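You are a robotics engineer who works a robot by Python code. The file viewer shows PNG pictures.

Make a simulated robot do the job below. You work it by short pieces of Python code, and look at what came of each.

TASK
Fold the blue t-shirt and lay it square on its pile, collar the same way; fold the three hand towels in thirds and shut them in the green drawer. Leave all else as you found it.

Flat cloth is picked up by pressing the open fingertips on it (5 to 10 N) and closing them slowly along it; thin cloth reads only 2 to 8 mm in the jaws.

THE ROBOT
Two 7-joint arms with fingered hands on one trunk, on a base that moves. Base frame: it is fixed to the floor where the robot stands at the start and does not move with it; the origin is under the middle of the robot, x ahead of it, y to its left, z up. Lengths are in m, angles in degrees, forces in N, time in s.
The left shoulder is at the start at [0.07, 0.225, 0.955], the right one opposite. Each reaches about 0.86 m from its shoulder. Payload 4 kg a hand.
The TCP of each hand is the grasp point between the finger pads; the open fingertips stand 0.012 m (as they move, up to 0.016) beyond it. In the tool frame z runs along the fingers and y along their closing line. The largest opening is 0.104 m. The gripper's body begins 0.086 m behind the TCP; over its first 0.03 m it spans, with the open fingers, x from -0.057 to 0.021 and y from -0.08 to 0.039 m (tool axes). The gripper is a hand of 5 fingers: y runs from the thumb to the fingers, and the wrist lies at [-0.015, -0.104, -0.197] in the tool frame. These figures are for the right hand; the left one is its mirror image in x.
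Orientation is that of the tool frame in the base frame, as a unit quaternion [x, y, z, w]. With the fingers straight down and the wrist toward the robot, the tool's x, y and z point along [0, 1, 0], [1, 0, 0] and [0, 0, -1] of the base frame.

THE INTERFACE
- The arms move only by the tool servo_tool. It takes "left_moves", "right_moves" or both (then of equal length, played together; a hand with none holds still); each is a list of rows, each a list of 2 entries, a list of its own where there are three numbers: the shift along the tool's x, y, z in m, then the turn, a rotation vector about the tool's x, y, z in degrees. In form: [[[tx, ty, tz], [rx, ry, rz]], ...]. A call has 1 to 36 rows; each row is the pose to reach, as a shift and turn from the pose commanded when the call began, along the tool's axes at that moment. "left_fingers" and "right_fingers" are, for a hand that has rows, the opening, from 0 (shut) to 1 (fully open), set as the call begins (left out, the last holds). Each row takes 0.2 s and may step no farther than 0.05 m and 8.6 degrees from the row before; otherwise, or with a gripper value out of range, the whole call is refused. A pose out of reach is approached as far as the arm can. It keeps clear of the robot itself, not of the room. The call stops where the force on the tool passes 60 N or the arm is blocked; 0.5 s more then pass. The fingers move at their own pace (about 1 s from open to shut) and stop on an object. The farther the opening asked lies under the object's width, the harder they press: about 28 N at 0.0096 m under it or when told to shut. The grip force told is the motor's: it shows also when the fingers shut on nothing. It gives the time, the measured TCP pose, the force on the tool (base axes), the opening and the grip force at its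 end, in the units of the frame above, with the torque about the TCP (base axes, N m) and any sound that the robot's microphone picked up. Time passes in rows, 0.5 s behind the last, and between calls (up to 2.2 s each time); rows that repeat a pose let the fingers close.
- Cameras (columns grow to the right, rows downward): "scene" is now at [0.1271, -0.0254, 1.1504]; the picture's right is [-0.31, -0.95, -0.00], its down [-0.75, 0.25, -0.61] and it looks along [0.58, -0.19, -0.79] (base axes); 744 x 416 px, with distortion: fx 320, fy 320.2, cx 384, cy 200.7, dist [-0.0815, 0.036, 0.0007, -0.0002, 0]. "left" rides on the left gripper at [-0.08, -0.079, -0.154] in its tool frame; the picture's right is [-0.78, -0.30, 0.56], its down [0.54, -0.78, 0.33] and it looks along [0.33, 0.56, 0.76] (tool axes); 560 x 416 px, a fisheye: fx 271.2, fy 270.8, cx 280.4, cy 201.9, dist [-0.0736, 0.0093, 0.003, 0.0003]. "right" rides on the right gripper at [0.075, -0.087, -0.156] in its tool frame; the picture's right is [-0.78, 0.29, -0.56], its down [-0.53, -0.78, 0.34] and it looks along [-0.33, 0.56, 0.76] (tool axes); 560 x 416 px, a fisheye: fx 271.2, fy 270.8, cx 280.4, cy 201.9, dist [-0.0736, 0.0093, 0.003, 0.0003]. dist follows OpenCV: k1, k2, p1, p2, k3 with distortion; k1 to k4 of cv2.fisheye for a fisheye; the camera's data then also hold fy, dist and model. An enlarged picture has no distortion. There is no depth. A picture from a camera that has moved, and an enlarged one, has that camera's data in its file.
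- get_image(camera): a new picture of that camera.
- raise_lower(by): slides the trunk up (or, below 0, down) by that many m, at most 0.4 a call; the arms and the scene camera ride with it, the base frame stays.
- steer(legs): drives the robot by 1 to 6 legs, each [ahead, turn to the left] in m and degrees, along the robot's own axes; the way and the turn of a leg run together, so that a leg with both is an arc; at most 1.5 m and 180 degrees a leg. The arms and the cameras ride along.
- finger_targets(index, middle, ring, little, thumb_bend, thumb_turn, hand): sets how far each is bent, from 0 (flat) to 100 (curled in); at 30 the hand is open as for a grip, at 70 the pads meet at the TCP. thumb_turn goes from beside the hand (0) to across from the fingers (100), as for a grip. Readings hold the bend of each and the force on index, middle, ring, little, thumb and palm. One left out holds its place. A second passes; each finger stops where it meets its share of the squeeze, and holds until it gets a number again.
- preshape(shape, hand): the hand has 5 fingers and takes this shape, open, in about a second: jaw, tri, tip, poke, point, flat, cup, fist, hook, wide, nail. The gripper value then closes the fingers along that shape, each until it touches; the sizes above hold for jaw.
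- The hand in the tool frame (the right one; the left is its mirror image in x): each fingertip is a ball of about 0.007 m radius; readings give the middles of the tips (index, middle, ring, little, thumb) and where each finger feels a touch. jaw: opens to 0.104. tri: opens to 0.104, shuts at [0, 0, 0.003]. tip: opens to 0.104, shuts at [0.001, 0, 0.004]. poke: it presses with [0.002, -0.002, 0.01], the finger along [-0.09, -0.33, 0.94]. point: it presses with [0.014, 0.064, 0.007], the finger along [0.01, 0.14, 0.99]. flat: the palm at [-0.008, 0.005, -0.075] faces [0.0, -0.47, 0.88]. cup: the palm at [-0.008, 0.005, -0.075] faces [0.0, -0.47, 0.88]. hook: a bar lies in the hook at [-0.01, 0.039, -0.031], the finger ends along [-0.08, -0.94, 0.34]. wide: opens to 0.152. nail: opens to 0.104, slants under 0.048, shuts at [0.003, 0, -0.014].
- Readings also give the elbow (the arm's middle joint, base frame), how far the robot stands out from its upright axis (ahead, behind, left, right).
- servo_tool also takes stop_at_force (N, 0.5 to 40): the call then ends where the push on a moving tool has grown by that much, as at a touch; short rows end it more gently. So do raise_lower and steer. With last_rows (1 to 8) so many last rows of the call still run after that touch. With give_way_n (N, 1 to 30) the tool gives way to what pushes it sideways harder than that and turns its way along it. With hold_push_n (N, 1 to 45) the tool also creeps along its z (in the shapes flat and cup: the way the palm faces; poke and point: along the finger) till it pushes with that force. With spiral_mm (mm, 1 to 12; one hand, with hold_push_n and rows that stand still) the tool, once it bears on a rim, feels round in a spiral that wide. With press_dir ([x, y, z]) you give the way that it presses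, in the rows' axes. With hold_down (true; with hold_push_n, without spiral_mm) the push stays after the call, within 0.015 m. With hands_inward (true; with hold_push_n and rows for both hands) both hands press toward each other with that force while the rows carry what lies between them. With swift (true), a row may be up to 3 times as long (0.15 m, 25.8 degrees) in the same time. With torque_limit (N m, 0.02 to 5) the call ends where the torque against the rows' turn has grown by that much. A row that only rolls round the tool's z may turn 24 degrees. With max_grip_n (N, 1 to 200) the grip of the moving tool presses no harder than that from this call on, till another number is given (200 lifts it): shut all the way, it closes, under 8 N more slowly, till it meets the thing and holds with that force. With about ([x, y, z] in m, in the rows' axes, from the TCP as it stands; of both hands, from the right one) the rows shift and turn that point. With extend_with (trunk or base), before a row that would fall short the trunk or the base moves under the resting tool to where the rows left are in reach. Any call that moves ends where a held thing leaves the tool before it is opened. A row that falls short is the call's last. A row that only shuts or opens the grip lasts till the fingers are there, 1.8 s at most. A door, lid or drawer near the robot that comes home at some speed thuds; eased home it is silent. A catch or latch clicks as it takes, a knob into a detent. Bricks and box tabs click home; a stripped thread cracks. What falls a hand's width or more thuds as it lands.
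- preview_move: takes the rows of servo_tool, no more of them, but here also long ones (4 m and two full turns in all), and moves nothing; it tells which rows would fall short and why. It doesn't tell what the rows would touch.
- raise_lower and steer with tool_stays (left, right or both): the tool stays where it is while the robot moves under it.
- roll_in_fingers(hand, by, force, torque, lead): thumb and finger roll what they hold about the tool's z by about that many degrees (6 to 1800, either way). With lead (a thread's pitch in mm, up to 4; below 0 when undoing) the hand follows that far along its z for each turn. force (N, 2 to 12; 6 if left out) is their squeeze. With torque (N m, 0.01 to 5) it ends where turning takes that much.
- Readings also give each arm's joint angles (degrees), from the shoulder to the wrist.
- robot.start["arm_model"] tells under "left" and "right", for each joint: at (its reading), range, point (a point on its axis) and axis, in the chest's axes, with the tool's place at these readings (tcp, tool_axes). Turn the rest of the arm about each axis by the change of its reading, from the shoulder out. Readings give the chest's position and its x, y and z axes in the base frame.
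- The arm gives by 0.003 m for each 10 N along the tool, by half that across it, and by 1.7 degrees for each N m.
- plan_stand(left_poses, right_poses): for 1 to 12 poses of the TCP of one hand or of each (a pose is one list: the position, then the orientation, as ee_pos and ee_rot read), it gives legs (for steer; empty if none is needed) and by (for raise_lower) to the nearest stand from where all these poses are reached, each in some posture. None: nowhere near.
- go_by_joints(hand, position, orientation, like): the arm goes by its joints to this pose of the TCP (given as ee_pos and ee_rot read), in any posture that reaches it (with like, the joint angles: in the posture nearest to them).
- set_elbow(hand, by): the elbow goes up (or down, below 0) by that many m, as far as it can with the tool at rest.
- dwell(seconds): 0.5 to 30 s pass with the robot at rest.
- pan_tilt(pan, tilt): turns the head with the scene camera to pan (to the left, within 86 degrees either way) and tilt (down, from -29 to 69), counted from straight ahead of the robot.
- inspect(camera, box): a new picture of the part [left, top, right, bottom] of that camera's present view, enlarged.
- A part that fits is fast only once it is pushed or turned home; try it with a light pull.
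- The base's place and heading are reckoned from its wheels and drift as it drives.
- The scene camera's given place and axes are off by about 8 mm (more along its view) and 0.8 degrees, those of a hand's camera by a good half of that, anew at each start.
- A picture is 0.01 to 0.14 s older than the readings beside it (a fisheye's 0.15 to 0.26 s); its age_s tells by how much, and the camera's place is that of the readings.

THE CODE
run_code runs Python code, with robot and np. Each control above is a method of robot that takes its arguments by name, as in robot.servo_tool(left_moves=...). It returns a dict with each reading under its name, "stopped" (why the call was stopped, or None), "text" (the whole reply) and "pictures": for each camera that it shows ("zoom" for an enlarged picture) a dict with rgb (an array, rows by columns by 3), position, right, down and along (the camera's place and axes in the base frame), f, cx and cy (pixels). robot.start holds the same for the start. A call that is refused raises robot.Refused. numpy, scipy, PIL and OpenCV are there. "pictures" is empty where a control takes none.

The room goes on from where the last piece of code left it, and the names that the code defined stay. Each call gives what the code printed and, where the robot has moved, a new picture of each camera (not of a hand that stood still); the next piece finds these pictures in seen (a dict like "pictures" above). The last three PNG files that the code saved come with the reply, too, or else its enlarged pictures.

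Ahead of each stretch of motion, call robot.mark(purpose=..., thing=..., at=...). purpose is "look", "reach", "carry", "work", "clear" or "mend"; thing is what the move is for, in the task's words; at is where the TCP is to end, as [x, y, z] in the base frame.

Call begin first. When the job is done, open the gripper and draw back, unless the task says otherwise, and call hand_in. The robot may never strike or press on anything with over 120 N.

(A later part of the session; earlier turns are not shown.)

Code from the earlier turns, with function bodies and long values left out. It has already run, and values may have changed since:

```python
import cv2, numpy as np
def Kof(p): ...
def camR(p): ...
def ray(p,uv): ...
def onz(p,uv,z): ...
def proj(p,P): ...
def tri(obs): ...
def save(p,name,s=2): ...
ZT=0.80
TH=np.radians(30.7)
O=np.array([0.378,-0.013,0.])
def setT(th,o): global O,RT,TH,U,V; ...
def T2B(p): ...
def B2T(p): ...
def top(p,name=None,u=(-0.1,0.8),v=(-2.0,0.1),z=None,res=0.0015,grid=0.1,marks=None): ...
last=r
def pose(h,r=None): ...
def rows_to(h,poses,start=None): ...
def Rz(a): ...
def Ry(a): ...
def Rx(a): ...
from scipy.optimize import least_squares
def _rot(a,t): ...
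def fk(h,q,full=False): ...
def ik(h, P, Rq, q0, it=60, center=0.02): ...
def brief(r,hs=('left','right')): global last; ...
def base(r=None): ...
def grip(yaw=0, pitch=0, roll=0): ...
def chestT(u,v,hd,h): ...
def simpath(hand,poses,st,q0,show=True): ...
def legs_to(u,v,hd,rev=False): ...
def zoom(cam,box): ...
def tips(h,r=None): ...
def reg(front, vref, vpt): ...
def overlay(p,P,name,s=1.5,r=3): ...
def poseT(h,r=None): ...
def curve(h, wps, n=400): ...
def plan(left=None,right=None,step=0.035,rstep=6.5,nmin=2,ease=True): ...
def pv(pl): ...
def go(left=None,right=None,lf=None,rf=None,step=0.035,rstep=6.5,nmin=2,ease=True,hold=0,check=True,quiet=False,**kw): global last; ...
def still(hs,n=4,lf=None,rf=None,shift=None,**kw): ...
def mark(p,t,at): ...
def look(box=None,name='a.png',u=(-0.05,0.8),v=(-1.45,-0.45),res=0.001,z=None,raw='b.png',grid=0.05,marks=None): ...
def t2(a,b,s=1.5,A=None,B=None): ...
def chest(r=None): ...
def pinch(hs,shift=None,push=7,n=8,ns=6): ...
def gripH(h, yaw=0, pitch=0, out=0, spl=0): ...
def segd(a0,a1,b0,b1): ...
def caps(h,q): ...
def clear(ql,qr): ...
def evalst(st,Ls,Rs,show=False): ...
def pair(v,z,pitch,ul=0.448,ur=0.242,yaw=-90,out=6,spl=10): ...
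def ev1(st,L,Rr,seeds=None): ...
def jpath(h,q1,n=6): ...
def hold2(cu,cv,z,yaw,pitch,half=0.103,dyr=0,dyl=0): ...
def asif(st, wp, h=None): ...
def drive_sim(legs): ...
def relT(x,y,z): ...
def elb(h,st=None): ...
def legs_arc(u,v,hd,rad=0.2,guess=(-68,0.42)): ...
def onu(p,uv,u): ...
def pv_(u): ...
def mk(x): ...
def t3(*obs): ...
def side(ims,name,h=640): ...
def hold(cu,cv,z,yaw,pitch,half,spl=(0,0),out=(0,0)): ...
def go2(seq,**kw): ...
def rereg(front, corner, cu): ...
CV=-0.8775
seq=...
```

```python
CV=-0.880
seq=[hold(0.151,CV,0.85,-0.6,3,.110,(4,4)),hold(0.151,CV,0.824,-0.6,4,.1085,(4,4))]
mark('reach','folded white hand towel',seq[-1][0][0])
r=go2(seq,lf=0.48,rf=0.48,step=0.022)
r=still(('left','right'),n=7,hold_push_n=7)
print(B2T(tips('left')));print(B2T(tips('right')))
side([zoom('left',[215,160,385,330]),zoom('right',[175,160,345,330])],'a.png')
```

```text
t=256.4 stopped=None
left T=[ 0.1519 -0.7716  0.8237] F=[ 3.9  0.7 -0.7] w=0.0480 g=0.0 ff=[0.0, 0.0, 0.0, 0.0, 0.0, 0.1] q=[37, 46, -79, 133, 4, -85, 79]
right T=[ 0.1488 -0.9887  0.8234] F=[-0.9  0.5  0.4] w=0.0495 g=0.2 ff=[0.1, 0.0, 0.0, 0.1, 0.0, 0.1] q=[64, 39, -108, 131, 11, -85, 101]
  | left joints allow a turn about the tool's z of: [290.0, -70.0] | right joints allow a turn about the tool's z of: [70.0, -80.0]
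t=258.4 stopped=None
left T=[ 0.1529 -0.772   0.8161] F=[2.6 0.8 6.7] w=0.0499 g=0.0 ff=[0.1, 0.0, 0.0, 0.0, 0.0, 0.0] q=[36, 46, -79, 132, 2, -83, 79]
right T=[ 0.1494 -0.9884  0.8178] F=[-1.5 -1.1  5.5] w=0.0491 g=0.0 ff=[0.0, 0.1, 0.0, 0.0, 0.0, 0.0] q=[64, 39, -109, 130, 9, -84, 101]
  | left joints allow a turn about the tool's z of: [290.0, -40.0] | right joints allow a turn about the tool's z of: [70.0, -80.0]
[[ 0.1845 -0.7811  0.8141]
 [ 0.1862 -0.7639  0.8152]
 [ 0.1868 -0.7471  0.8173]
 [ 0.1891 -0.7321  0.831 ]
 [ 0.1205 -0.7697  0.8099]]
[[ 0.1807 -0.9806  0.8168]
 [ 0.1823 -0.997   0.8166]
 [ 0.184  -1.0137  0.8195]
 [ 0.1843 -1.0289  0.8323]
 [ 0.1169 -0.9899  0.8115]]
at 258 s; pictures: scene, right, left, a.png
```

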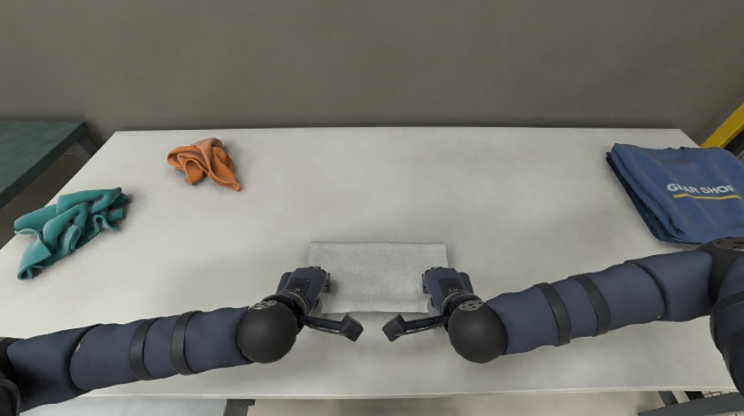

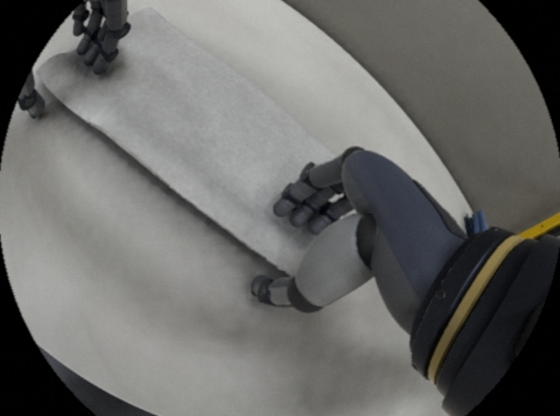

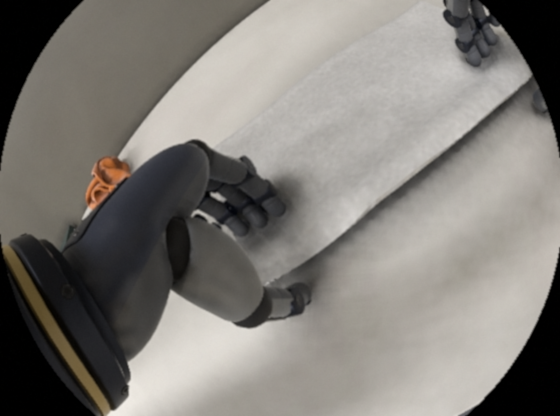

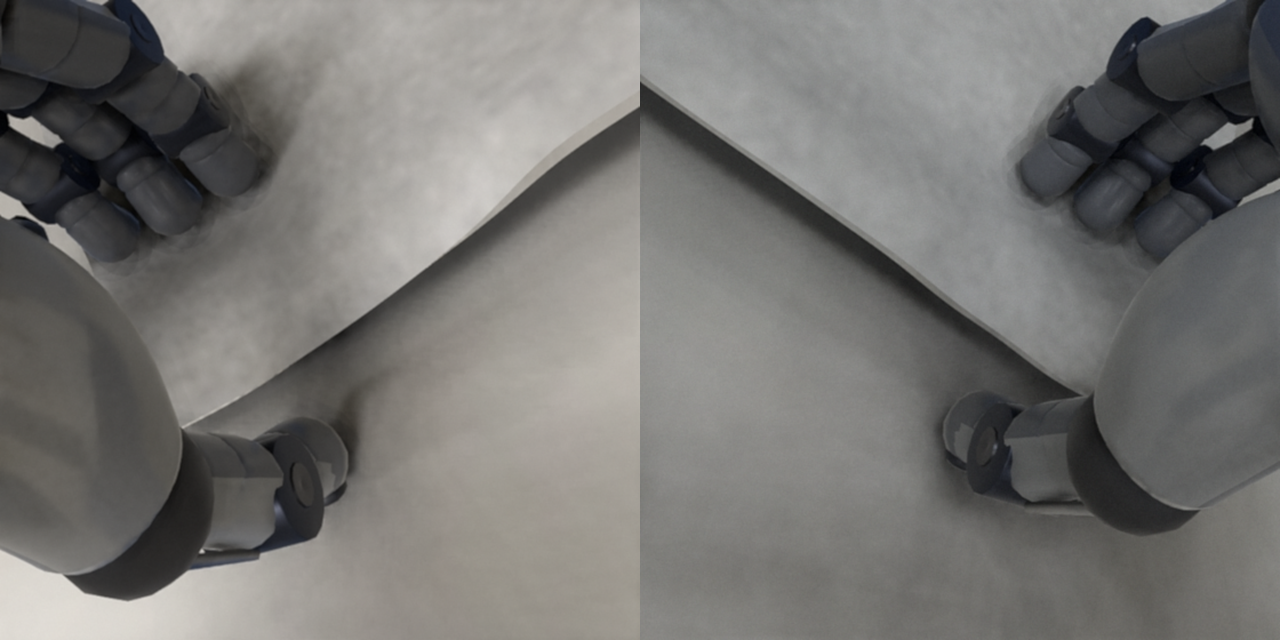

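```python
mark('carry','folded white hand towel',[0.26,-0.77,1.0])
r=pinch(('left','right'),{'left':[0.022,0,0],'right':[0.022,0,0]},push=7,n=7,ns=5)
seq=[hold(0.185,CV,0.86,-0.6,4,.1085,(4,4)),hold(0.235,CV,0.94,-0.6,6,.1085,(4,4)),hold(0.28,CV-0.03,1.0,-0.6,10,.109,(4,4))]
r=go2(seq,lf=0,rf=0,step=0.028,max_grip_n=28)
side([zoom('left',[240,60,560,380]),zoom('right',[0,60,320,380])],'a.png')
save(zoom('scene',[280,160,500,290]),'b.png',1.5)
```

```text
t=260.2 stopped=None
left T=[ 0.1759 -0.7727  0.8186] F=[ 6.4 -2.3 11.7] w=0.0016 g=0.0 ff=[0.0, 0.0, 0.0, 0.0, 0.1, 0.0] q=[37, 45, -77, 129, 6, -81, 77]
right T=[ 0.173  -0.9876  0.8197] F=[ 0.6  1.4 10. ] w=0.0006 g=0.0 ff=[0.1, 0.0, 0.0, 0.0, 0.0, 0.0] q=[65, 39, -107, 127, 12, -81, 99]
  | left joints allow a turn about the tool's z of: [270.0, -40.0] | right joints allow a turn about the tool's z of: [80.0, -70.0]
t=263.0 stopped=None
left T=[ 0.2822 -0.8003  0.9943] F=[ 3.9 -0.8 -1.8] w=0.0000 g=28.0 ff=[0.0, 0.0, 0.0, 0.1, 0.0, 0.0] q=[60, 35, -63, 124, 28, -94, 66]
right T=[ 0.2792 -1.0186  0.9952] F=[-1.1  1.7 -0.1] w=0.0000 g=27.8 ff=[0.0, 0.0, 0.0, 0.1, 0.0, 0.1] q=[85, 46, -91, 125, 38, -79, 81]
  | left joints allow a turn about the tool's z of: [240.0, -90.0] | right joints allow a turn about the tool's z of: [100.0, -230.0]
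at 264 s; pictures: scene, right, left, a.png, b.png
```

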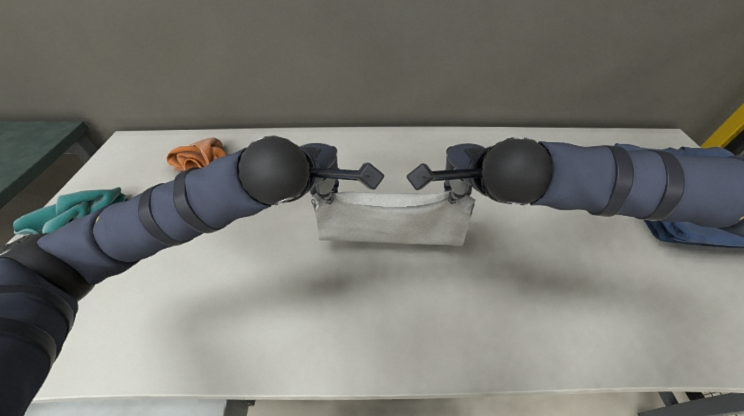

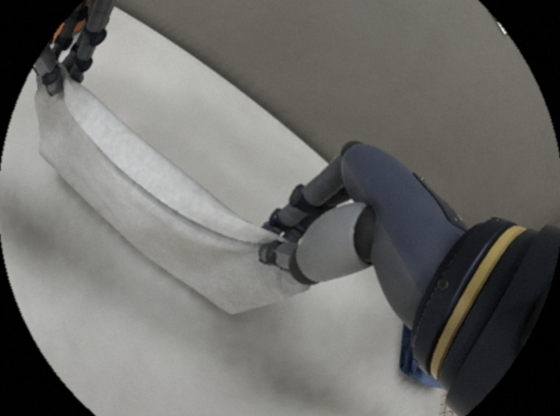

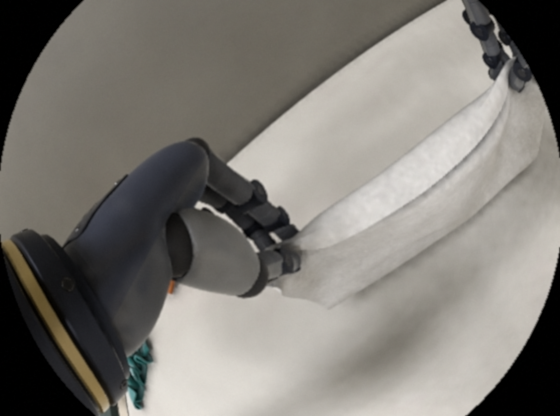

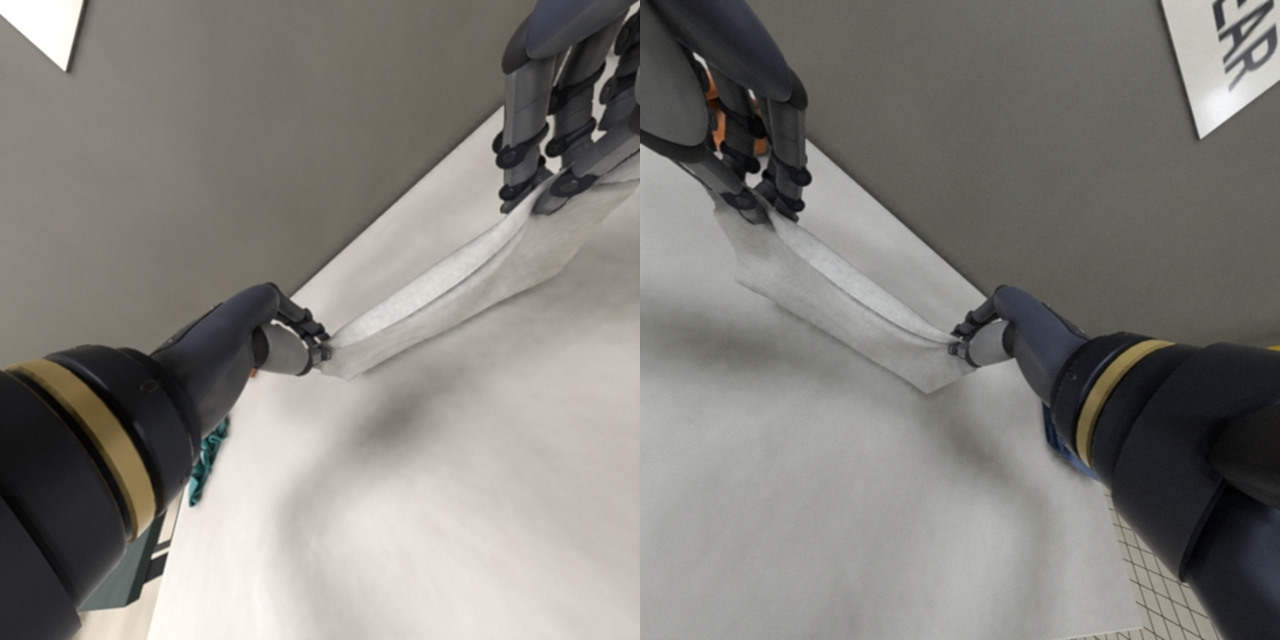

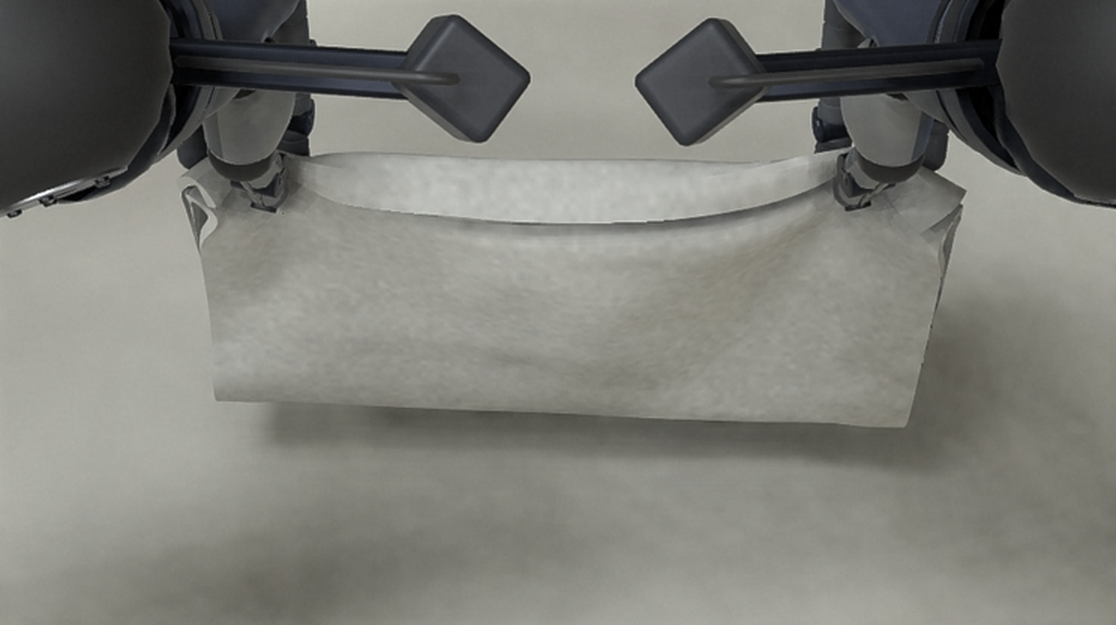

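```python
mark('carry','folded white hand towel',[-0.3,-0.37,0.995])
brief(robot.steer(legs=[[0,88-base()[2]]]));print(base())
```

```text
t=269.1 stopped=None
left T=[-0.2931 -0.3577  0.9948] F=[ 2.3  4.3 -1.3] w=0.0000 g=28.7 ff=[0.0, 0.1, 0.0, 0.0, 0.0, 0.1] q=[60, 36, -63, 124, 29, -94, 66]
right T=[-0.0754 -0.3761  0.9952] F=[-2.8 -1.1  1. ] w=0.0000 g=28.2 ff=[0.1, 0.0, 0.0, 0.0, 0.0, 0.0] q=[86, 46, -92, 125, 39, -78, 81]
[-0.2417 -0.8891 85.2496]
at 269 s; pictures: scene, right, left
```

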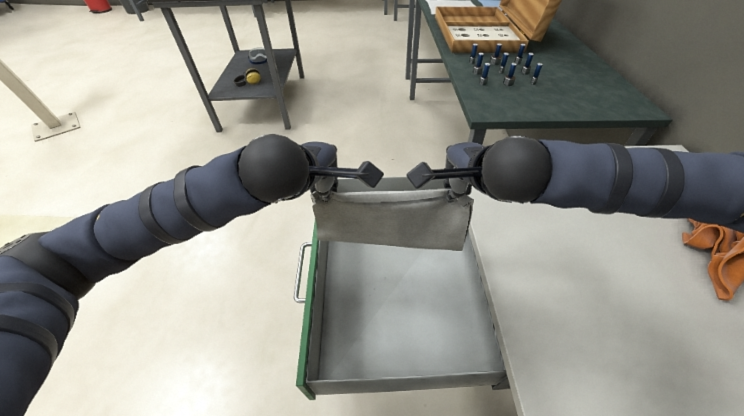

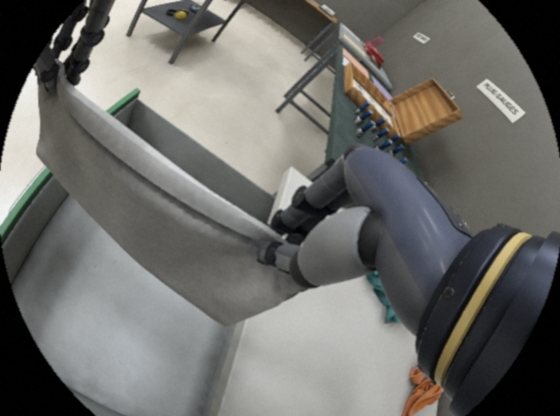

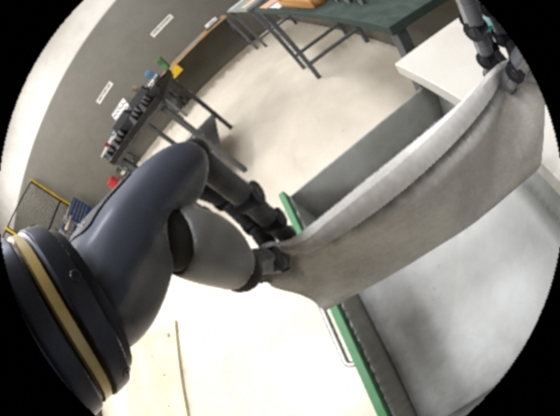

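```python
SD=seen['scene']
print('table edge',B2T(onz(SD,[(520,414),(468,229),(681,145)],ZT)))
print('near rim',B2T(onz(SD,[(308,381),(506,371)],0.745)),'far rim',B2T(onz(SD,[(345,178),(440,177)],0.745)))
print('green top',B2T(onz(SD,[(300,387),(315,235)],0.767)))
print('corner',t3((seen['left'],(397,66),1),(seen['right'],(291,167),1)))
top([SD],'a.png',u=(-0.45,0.15),v=(-0.7,0.05),z=0.745,res=0.001,grid=0.05);
```

```text
table edge [[-0.0032 -0.6936  0.8   ]
 [ 0.0056 -0.3151  0.8   ]
 [ 0.7817 -0.0481  0.8   ]]
near rim [[-0.362  -0.6008  0.745 ]
 [ 0.0153 -0.6164  0.745 ]] far rim [[-0.2898 -0.0591  0.745 ]
 [-0.0069 -0.0783  0.745 ]]
green top [[-0.3715 -0.6148  0.767 ]
 [-0.3622 -0.2778  0.767 ]]
corner (array([ 0.0162, -0.0537,  0.818 ]), [0.0015, 0.0015])
at 269 s; pictures: a.png
```

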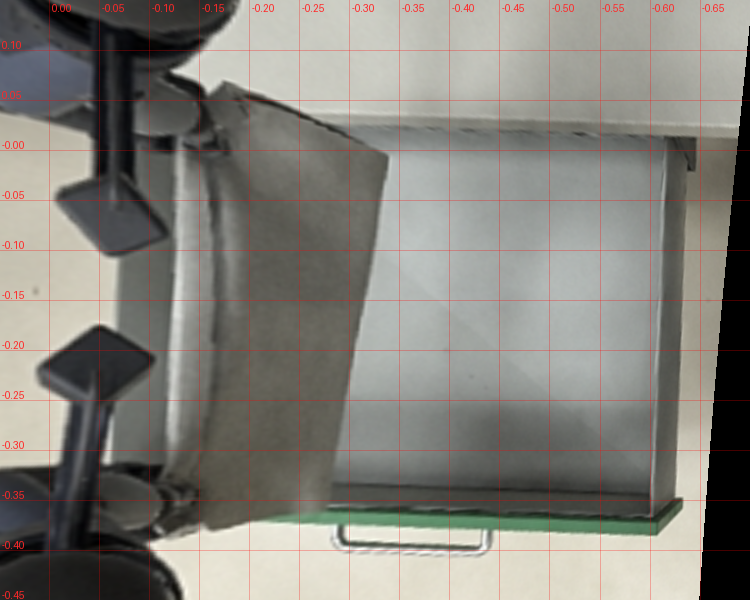

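```python
def fitT(cons):
    # cons: list of (base point, u or None, v or None)
    def res(x):
        th=TH+x[0]; Um=np.array([np.cos(th),np.sin(th)]);Vm=np.array([-np.sin(th),np.cos(th)]);o=O[:2]+x[1:]; e=[]
        for P,u,v in cons:
            d=np.array(P)[:2]-o
            if u is not None: e.append(d@Um-u)
            if v is not None: e.append(d@Vm-v)
        return e
    s=least_squares(res,[0,0,0]); print('turn %.2f'%np.degrees(s.x[0]),'res',np.round(s.fun,3)); setT(TH+s.x[0],[O[0]+s.x[1],O[1]+s.x[2],0]); print('base',base())
P=lambda p,uv,z: onz(p,[uv],z)[0]
fitT([(P(SD,(520,414),ZT),0,None),(P(SD,(468,229),ZT),0,None),(P(SD,(308,381),.745),-0.367,-0.596),(P(SD,(506,371),.745),None,-0.596),(P(SD,(345,178),.745),None,-0.055),(P(SD,(440,177),.745),None,-0.055),(P(SD,(300,387),.767),-0.374,None),(P(SD,(315,235),.767),-0.374,None)])
def dh(v,z,pl,pr,cu=-0.189,half=0.108):
    return (([cu-half,v,z],gripH('left',90,pl,0,3)),([cu+half,v,z],gripH('right',90,pr,0,0)))
b=base();st=(b[0],b[1],b[2],0.12)
seq=[dh(-0.3,0.87,22,10),dh(-0.10,0.85,35,22),dh(-0.085,0.785,35,22),dh(-0.15,0.725,28,14),dh(-0.222,0.66,24,10)]
evalst(st,[s[0] for s in seq],[s[1] for s in seq],True)
print(pv(plan([asif(st,s[0]) for s in seq],[asif(st,s[1]) for s in seq])))
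```

```text
turn -2.04 res [-0.001 -0.005  0.004  0.001 -0.001  0.004 -0.005  0.002 -0.   ]
base [-0.2323 -0.8784 87.2856]
[-0.3  -0.3   0.87] [ 69  36 -78 119  17 -86  78] [-0.08 -0.3   0.87] [ 73  41 -75 113  37 -79  68] err 0.000 0.000 clear 0.020 0.228
[-0.3  -0.1   0.85] [ 70  23 -79  75   3 -52  77] [-0.08 -0.1   0.85] [ 74  22 -76  66  27 -49  57] err 0.000 0.000 clear 0.022 0.274
[-0.3  -0.08  0.78] [ 65  19 -79  64  -6 -45  82] [-0.08 -0.08  0.78] [ 70  17 -77  55  23 -41  59] err 0.000 0.000 clear 0.022 0.266
[-0.3  -0.15  0.72] [ 58  23 -80  75  -3 -51  81] [-0.08 -0.15  0.72] [ 64  23 -78  67  24 -48  61] err 0.000 0.000 clear 0.024 0.270
[-0.3  -0.22  0.66] [ 49  26 -80  83  -9 -56  85] [-0.08 -0.22  0.66] [ 56  28 -80  78  18 -51  68] err 0.000 0.000 clear 0.024 0.269
['every row is in reach']
at 269 s; pictures: scene
```

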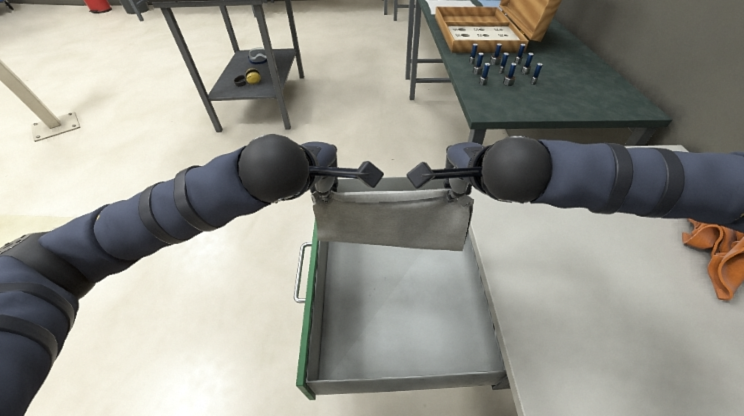

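```python
seq=[dh(-0.25,0.94,24,14),dh(-0.11,0.86,38,28),dh(-0.088,0.79,40,28),dh(-0.125,0.745,34,22),dh(-0.18,0.70,28,14)]
t=pv(plan([s[0] for s in seq],[s[1] for s in seq],0.03));print(t)
if 'every' not in t[0]:
    mark('carry','folded white hand towel',[-0.297,-0.216,0.662])
    brief(robot.raise_lower(by=-0.05))
    seq[0]=dh(-0.25,0.91,24,14)
mark('carry','folded white hand towel',[-0.297,-0.216,0.662])
r=go2(seq,step=0.028,rstep=5)
print(B2T(last['right_elbow']))
Z=zoom('scene',[290,150,530,330]);save(Z,'a.png',1.7)
```

```text
['every row is in reach']
t=274.2 stopped=None
left T=[-0.2971 -0.1803  0.7001] F=[1.7 3.6 1.2] w=0.0000 g=28.3 ff=[0.1, 0.1, 0.0, 0.0, 0.0, 0.0] q=[41, 13, -72, 53, -31, -38, 96]
right T=[-0.0807 -0.1796  0.7004] F=[-2.5 -1.1  0.6] w=0.0000 g=28.6 ff=[0.1, 0.1, 0.1, 0.0, 0.1, 0.0] q=[57, 16, -95, 50, 9, -31, 86]
  | left joints allow a turn about the tool's z of: [100.0, -60.0] | right joints allow a turn about the tool's z of: [60.0, -60.0]
[ 0.0784 -0.5512  1.029 ]
at 274 s; pictures: scene, right, left, a.png
```

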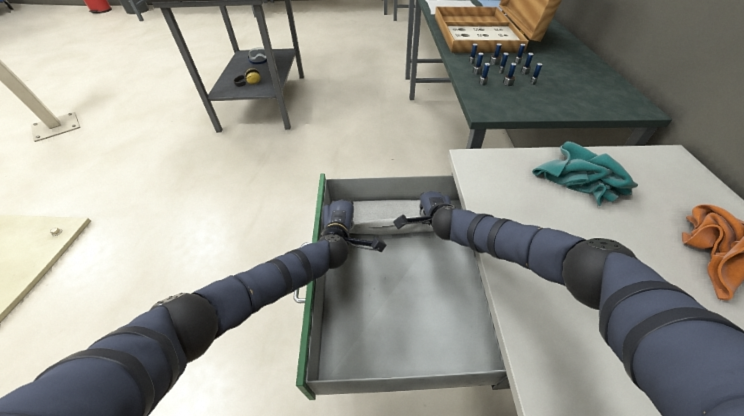

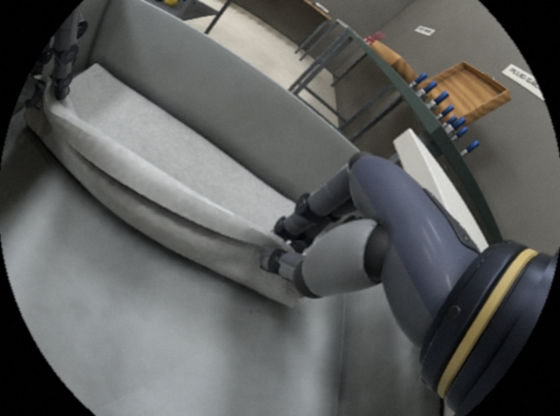

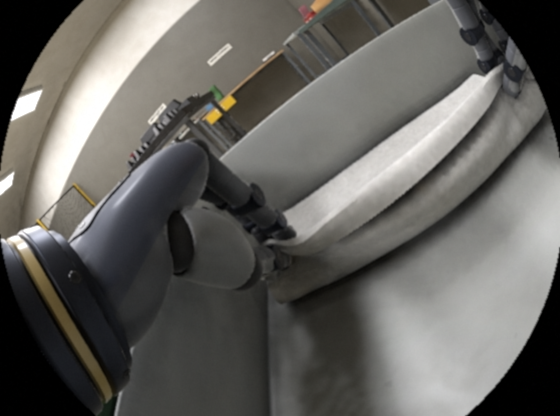

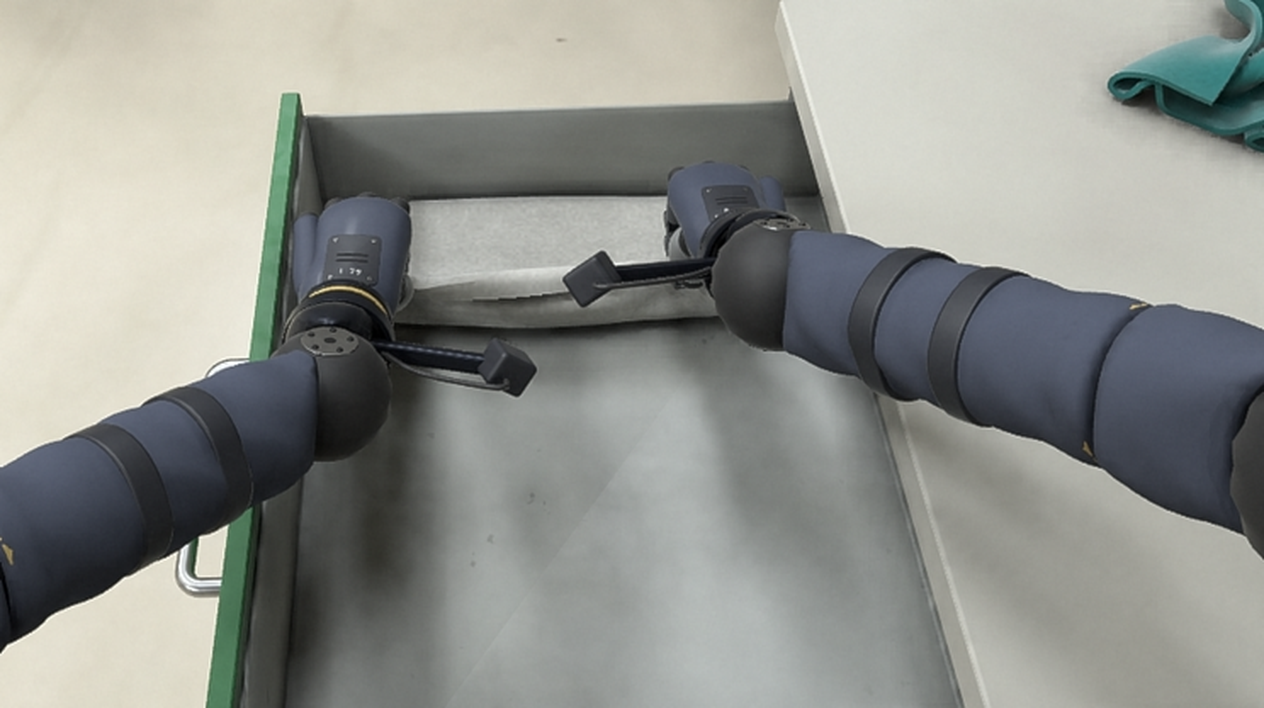

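```python
seq=[dh(-0.205,0.678,21,7),dh(-0.221,0.662,16,3)]
r=go2(seq,step=0.012,rstep=3,stop_at_force=10)
Z=zoom('scene',[290,150,530,330]);save(Z,'a.png',1.7)
```

```text
t=277.0 stopped=None
left T=[-0.2965 -0.2208  0.6629] F=[-0.4  1.1  1. ] w=0.0000 g=28.0 ff=[0.0, 0.0, 0.0, 0.0, 0.0, 0.1] q=[41, 14, -73, 55, -13, -39, 83]
right T=[-0.0816 -0.2203  0.6641] F=[1.7 0.4 3.4] w=0.0000 g=27.8 ff=[0.1, 0.0, 0.1, 0.0, 0.0, 0.0] q=[58, 15, -101, 48, 29, -32, 74]
  | left joints allow a turn about the tool's z of: [80.0, -60.0] | right joints allow a turn about the tool's z of: [50.0, -20.0]
at 277 s; pictures: scene, right, left, a.png
```

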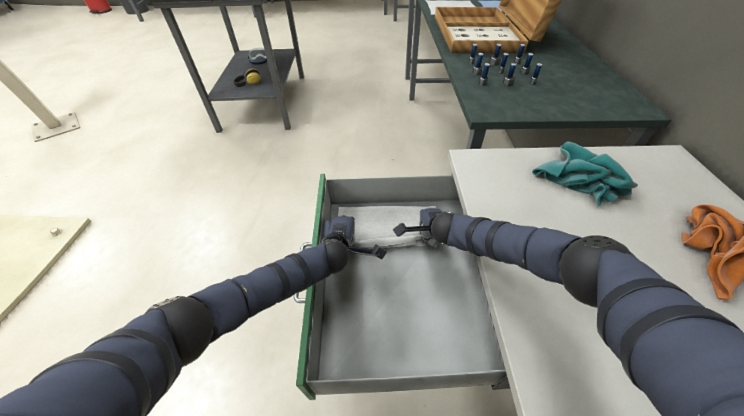

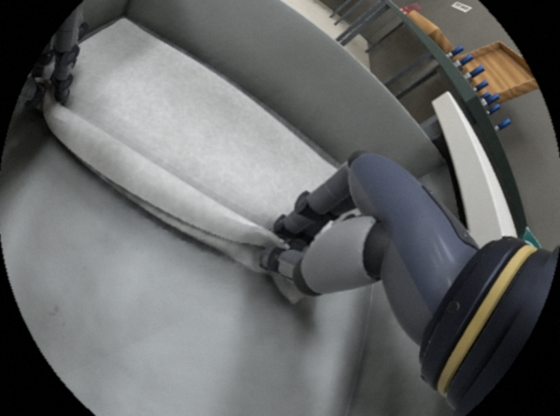

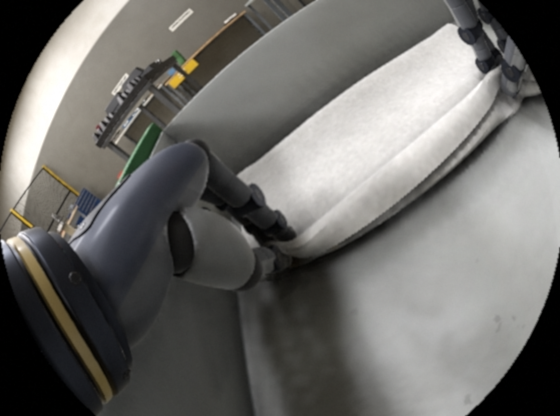

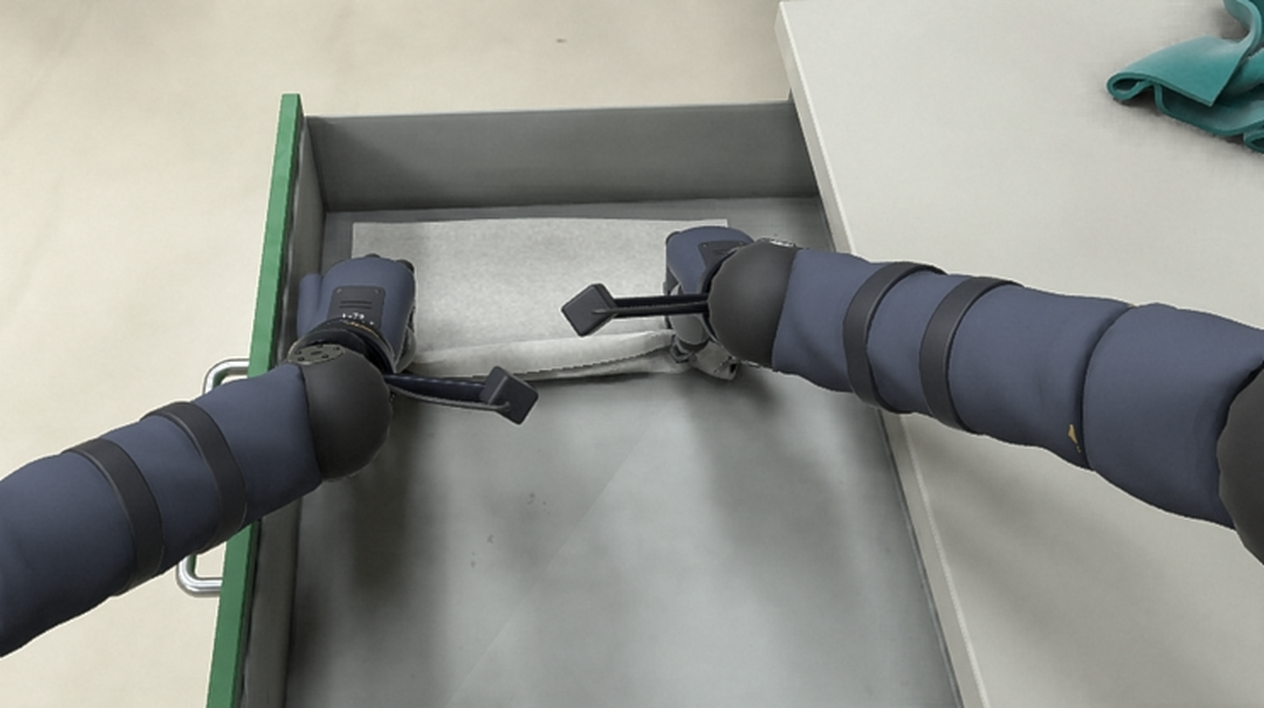

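```python
mark('clear','white hand towel',[-0.297,-0.22,0.73])
seq=[dh(-0.225,0.666,16,3),dh(-0.236,0.675,15,3),dh(-0.24,0.73,12,0)]
r=go2(seq,lf=0.3,rf=0.3,step=0.014,rstep=3)
Z=zoom('scene',[290,150,530,330]);save(Z,'a.png',1.7)
side([zoom('left',[280,130,520,330]),zoom('right',[40,80,300,330])],'b.png')
```

```text
t=279.4 stopped=None
left T=[-0.2977 -0.2399  0.729 ] F=[-1.7  1.2 -1.4] w=0.0324 g=0.1 ff=[0.1, 0.0, 0.0, 0.0, 0.1, 0.0] q=[44, 22, -73, 75, 1, -53, 73]
right T=[-0.081  -0.2411  0.7279] F=[ 1.3  0.2 -0.4] w=0.0319 g=0.0 ff=[0.0, 0.0, 0.1, 0.0, 0.0, 0.0] q=[65, 24, -101, 68, 34, -44, 73]
  | left joints allow a turn about the tool's z of: [50.0, -90.0] | right joints allow a turn about the tool's z of: [80.0, -30.0]
at 279 s; pictures: scene, right, left, a.png, b.png
```

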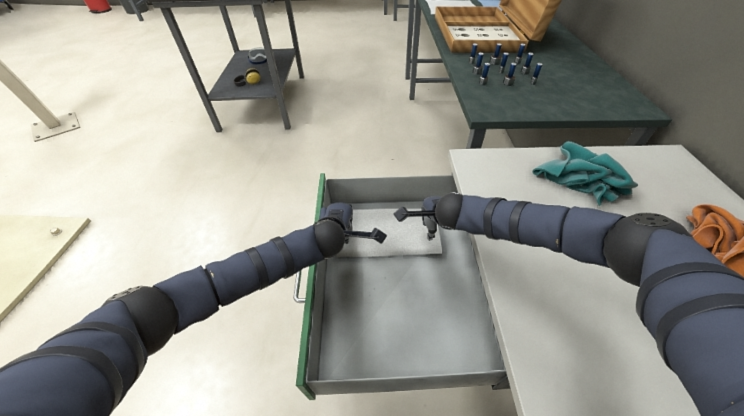

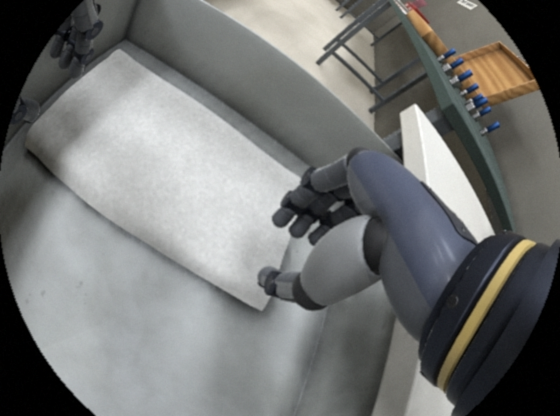

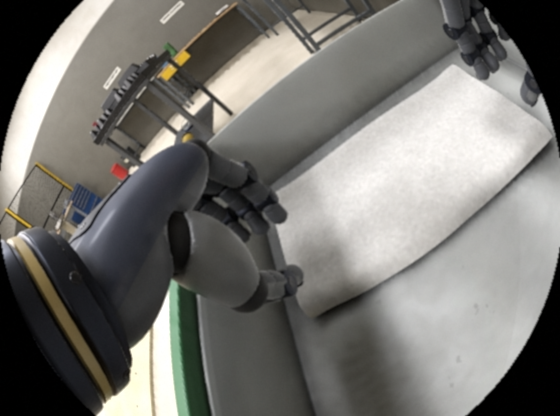

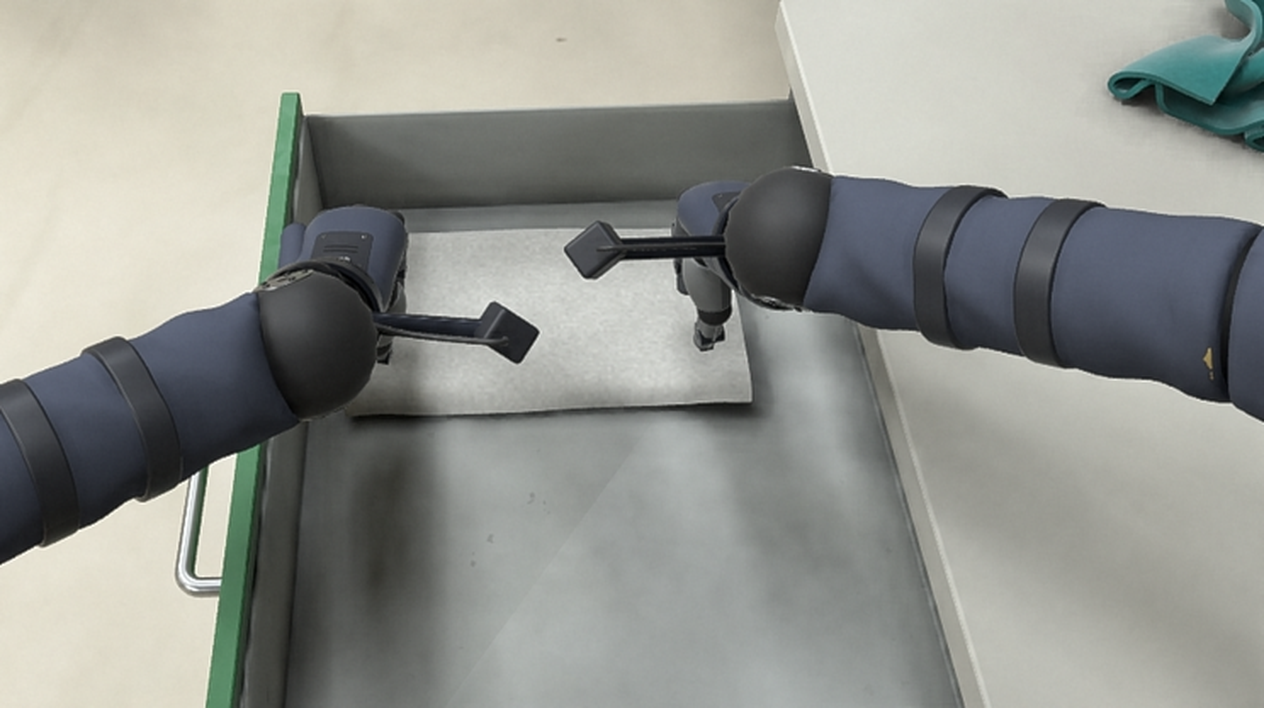

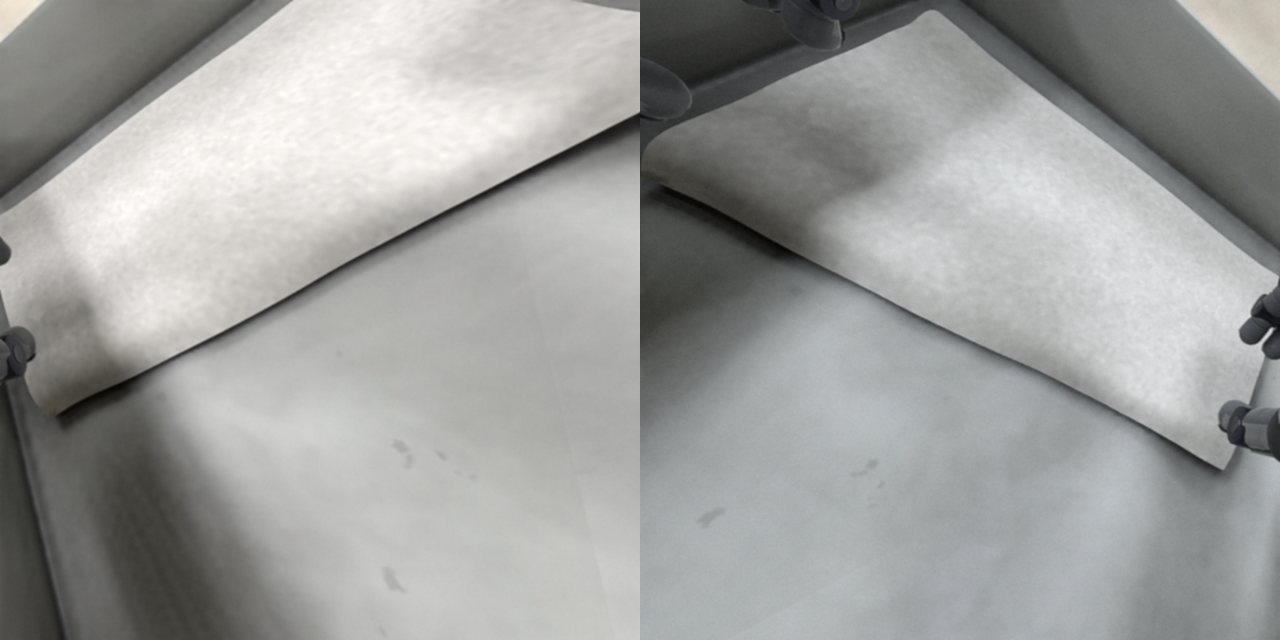

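```python
SE,RE,LE=seen['scene'],seen['right'],seen['left']
print('near R',t3((Z,(752,402),1.7),(RE,(262,311),1),(LE,(551,137),1)))
print('near L',t3((Z,(352,416),1.7),(LE,(313,317),1)))
print('far',B2T(onz(Z,[np.array((560,228))/1.7],0.65)),B2T(onz(RE,[(120,51)],0.65)),B2T(onz(LE,[(455,66)],0.65)))
print('wall foot',B2T(onz(Z,[np.array((560,205))/1.7],0.635)))
top([RE],'a.png',u=(-0.4,0.05),v=(-0.4,0.0),z=0.648,res=0.0007,grid=0.05);
```

```text
near R (array([-0.0458, -0.2773,  0.6677]), [0.0007, 0.0013, 0.001])
near L (array([-0.3283, -0.2677,  0.6548]), [0.0005, 0.0005])
far [[-0.1693 -0.0953  0.65  ]] [[-0.3337 -0.1018  0.65  ]] [[-0.02   -0.1014  0.65  ]]
wall foot [[-0.1665 -0.0572  0.635 ]]
at 279 s; pictures: a.png
```

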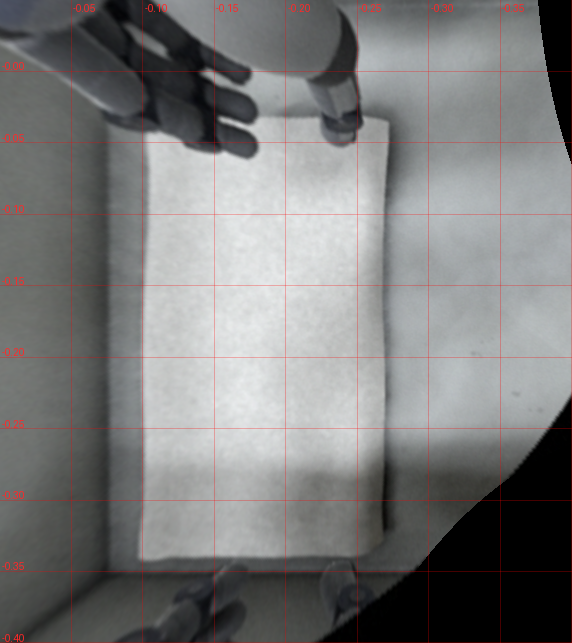

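```python
mark('carry','white hand towel',[-0.2,-0.15,0.66])
Lw=[([-0.275,-0.225,0.735],grip(90,8)),([-0.215,-0.19,0.715],grip(90,2)),([-0.2,-0.182,0.672],grip(90,0))]
Rw=[([-0.07,-0.30,0.86],grip(92,0)),([-0.02,-0.36,0.94],grip(95,0)),([0.0,-0.39,0.97],grip(97,0))]
r=go(Lw,Rw,lf=0.8,step=0.035)
r=still(('left',),n=6,hold_push_n=4)
print(B2T(tips('left')))
```

```text
NOT RUN ['left hand would fall short: row 10 (row 10: the arm is stretched; short by 0.018 m and 1.0 degrees; the last pose is in reach with the trunk moved by -0.15 m; with extend_with the robot looks for a place from which the rows are in reach)']
Traceback (most recent call last):
  File "code108", line 5, in <module>
    r=go(Lw,Rw,lf=0.8,step=0.035)
  File "code15", line 43, in go
    print('NOT RUN',ls); raise RuntimeError('short')
                         ^^^^^^^^^^^^^^^^^^^^^^^^^^^
RuntimeError: short
at 279 s; pictures: scene
```

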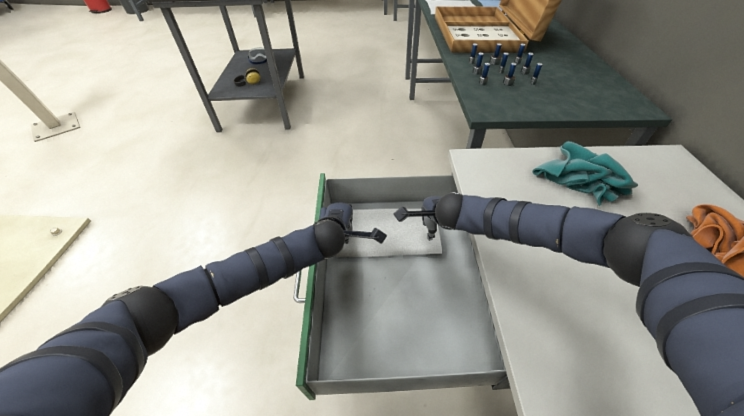

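```python
def dh2(v,z,pl=17,pr=1): return (([-0.293,v,z],gripH('left',90,pl,0,3)),([-0.098,v,z],gripH('right',90,pr,0,0)))
print(pv(plan([dh2(-0.225,0.672)[0],dh2(-0.19,0.658)[0]],[dh2(-0.225,0.672)[1],dh2(-0.19,0.658)[1]])))
mark('carry','white hand towel',[-0.293,-0.193,0.66])
r=go2([dh2(-0.224,0.70),dh2(-0.223,0.67)],lf=0.12,rf=0.25,step=0.02)
r=still(('left','right'),n=6,hold_push_n=4)
print(B2T(tips('left')));print(B2T(tips('right')))
```

```text
['every row is in reach']
t=280.9 stopped=None
left T=[-0.2926 -0.2235  0.6697] F=[-1.3  1.1  0.1] w=0.0119 g=0.0 ff=[0.0, 0.1, 0.0, 0.0, 0.0, 0.0] q=[40, 15, -73, 58, -13, -41, 83]
right T=[-0.0985 -0.2235  0.6698] F=[ 1.8  0.1 -0.3] w=0.0251 g=0.1 ff=[0.0, 0.0, 0.1, 0.0, 0.0, 0.1] q=[59, 14, -100, 49, 33, -35, 70]
  | left joints allow a turn about the tool's z of: [90.0, -60.0] | right joints allow a turn about the tool's z of: [50.0, -20.0]
t=282.5 stopped=None
left T=[-0.2931 -0.2225  0.6649] F=[-0.2  1.9  2.8] w=0.0119 g=0.1 ff=[0.0, 0.0, 0.1, 0.0, 0.0, 0.0] q=[40, 14, -73, 56, -14, -40, 83]
right T=[-0.0981 -0.223   0.6635] F=[1.8 0.4 2.7] w=0.0259 g=0.1 ff=[0.0, 0.1, 0.0, 0.0, 0.1, 0.0] q=[58, 13, -100, 47, 33, -33, 70]
  | left joints allow a turn about the tool's z of: [90.0, -60.0] | right joints allow a turn about the tool's z of: [50.0, -20.0]
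[[-0.2862 -0.2089  0.6647]
 [-0.3033 -0.2081  0.6646]
 [-0.319  -0.2086  0.6679]
 [-0.3348 -0.2089  0.6823]
 [-0.294  -0.2355  0.6582]]
[[-0.1039 -0.2024  0.6601]
 [-0.0872 -0.2025  0.6599]
 [-0.0694 -0.2017  0.6638]
 [-0.0552 -0.2005  0.6752]
 [-0.099  -0.2446  0.6606]]
at 282 s; pictures: scene, right, left
```

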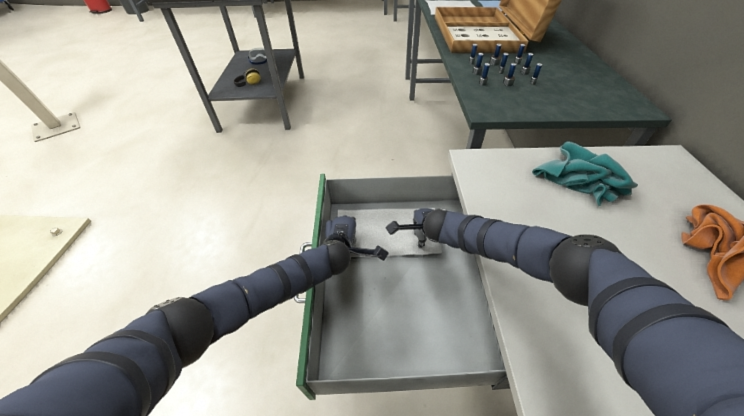

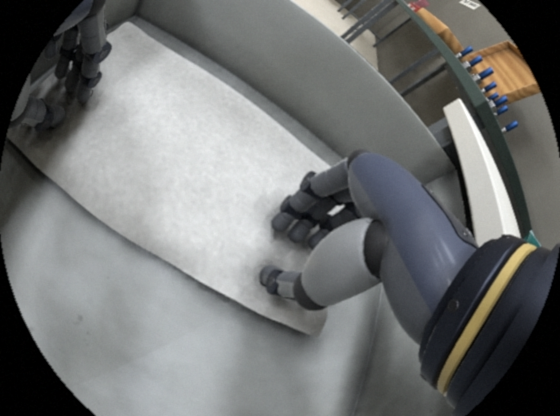

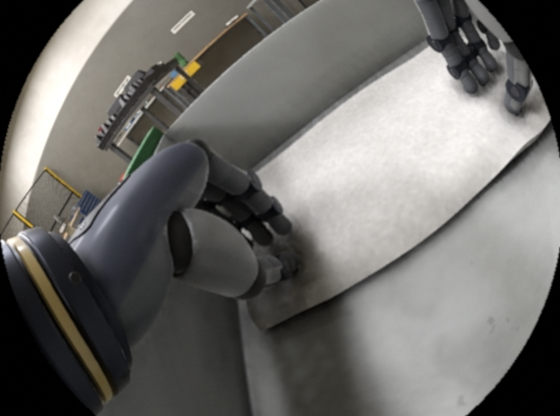

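```python
r=still(('left','right'),n=5,shift={'left':[0,0.027,0],'right':[0,0.027,0]},hold_push_n=4)
mark('clear','white hand towel',[-0.28,-0.33,0.95])
Lw=[([-0.293,-0.20,0.70],gripH('left',90,15,0,3)),([-0.29,-0.26,0.84],grip(88,8)),([-0.33,-0.34,0.96],grip(80,5))]
Rw=[([-0.098,-0.20,0.70],grip(90,1)),([-0.075,-0.26,0.84],grip(92,3)),([-0.03,-0.37,0.98],grip(100,5))]
r=go(Lw,Rw,step=0.04)
Z=zoom('scene',[290,150,530,330]);save(Z,'a.png',1.7)
top([Z],'b.png',u=(-0.4,0.05),v=(-0.4,0.0),z=0.657,res=0.0007,grid=0.05);
```

```text
t=283.9 stopped=None
left T=[-0.2924 -0.1952  0.6653] F=[0.7 1.  1.9] w=0.0109 g=0.0 ff=[0.0, 0.1, 0.0, 0.0, 0.0, 0.0] q=[43, 10, -72, 47, -12, -35, 82]
right T=[-0.0987 -0.1962  0.663 ] F=[ 2.1 -0.8  2.9] w=0.0265 g=0.0 ff=[0.1, 0.0, 0.1, 0.1, 0.0, 0.1] q=[58, 6, -99, 32, 43, -28, 58]
  | left joints allow a turn about the tool's z of: [70.0, -50.0] | right joints allow a turn about the tool's z of: [30.0, -10.0]
t=286.6 stopped=None
left T=[-0.3307 -0.3406  0.9585] F=[-0.5  0.3 -2.9] w=0.0139 g=0.0 ff=[0.0, 0.0, 0.0, 0.0, 0.1, 0.0] q=[56, 41, -62, 120, 34, -84, 59]
right T=[-0.0313 -0.3703  0.9788] F=[ 0.1  1.2 -1.5] w=0.0263 g=0.1 ff=[0.1, 0.1, 0.0, 0.0, 0.0, 0.0] q=[86, 58, -93, 125, 47, -64, 65]
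  | left joints allow a turn about the tool's z of: [220.0, -110.0] | right joints allow a turn about the tool's z of: [110.0, -220.0]
at 287 s; pictures: scene, right, left, a.png, b.png
```

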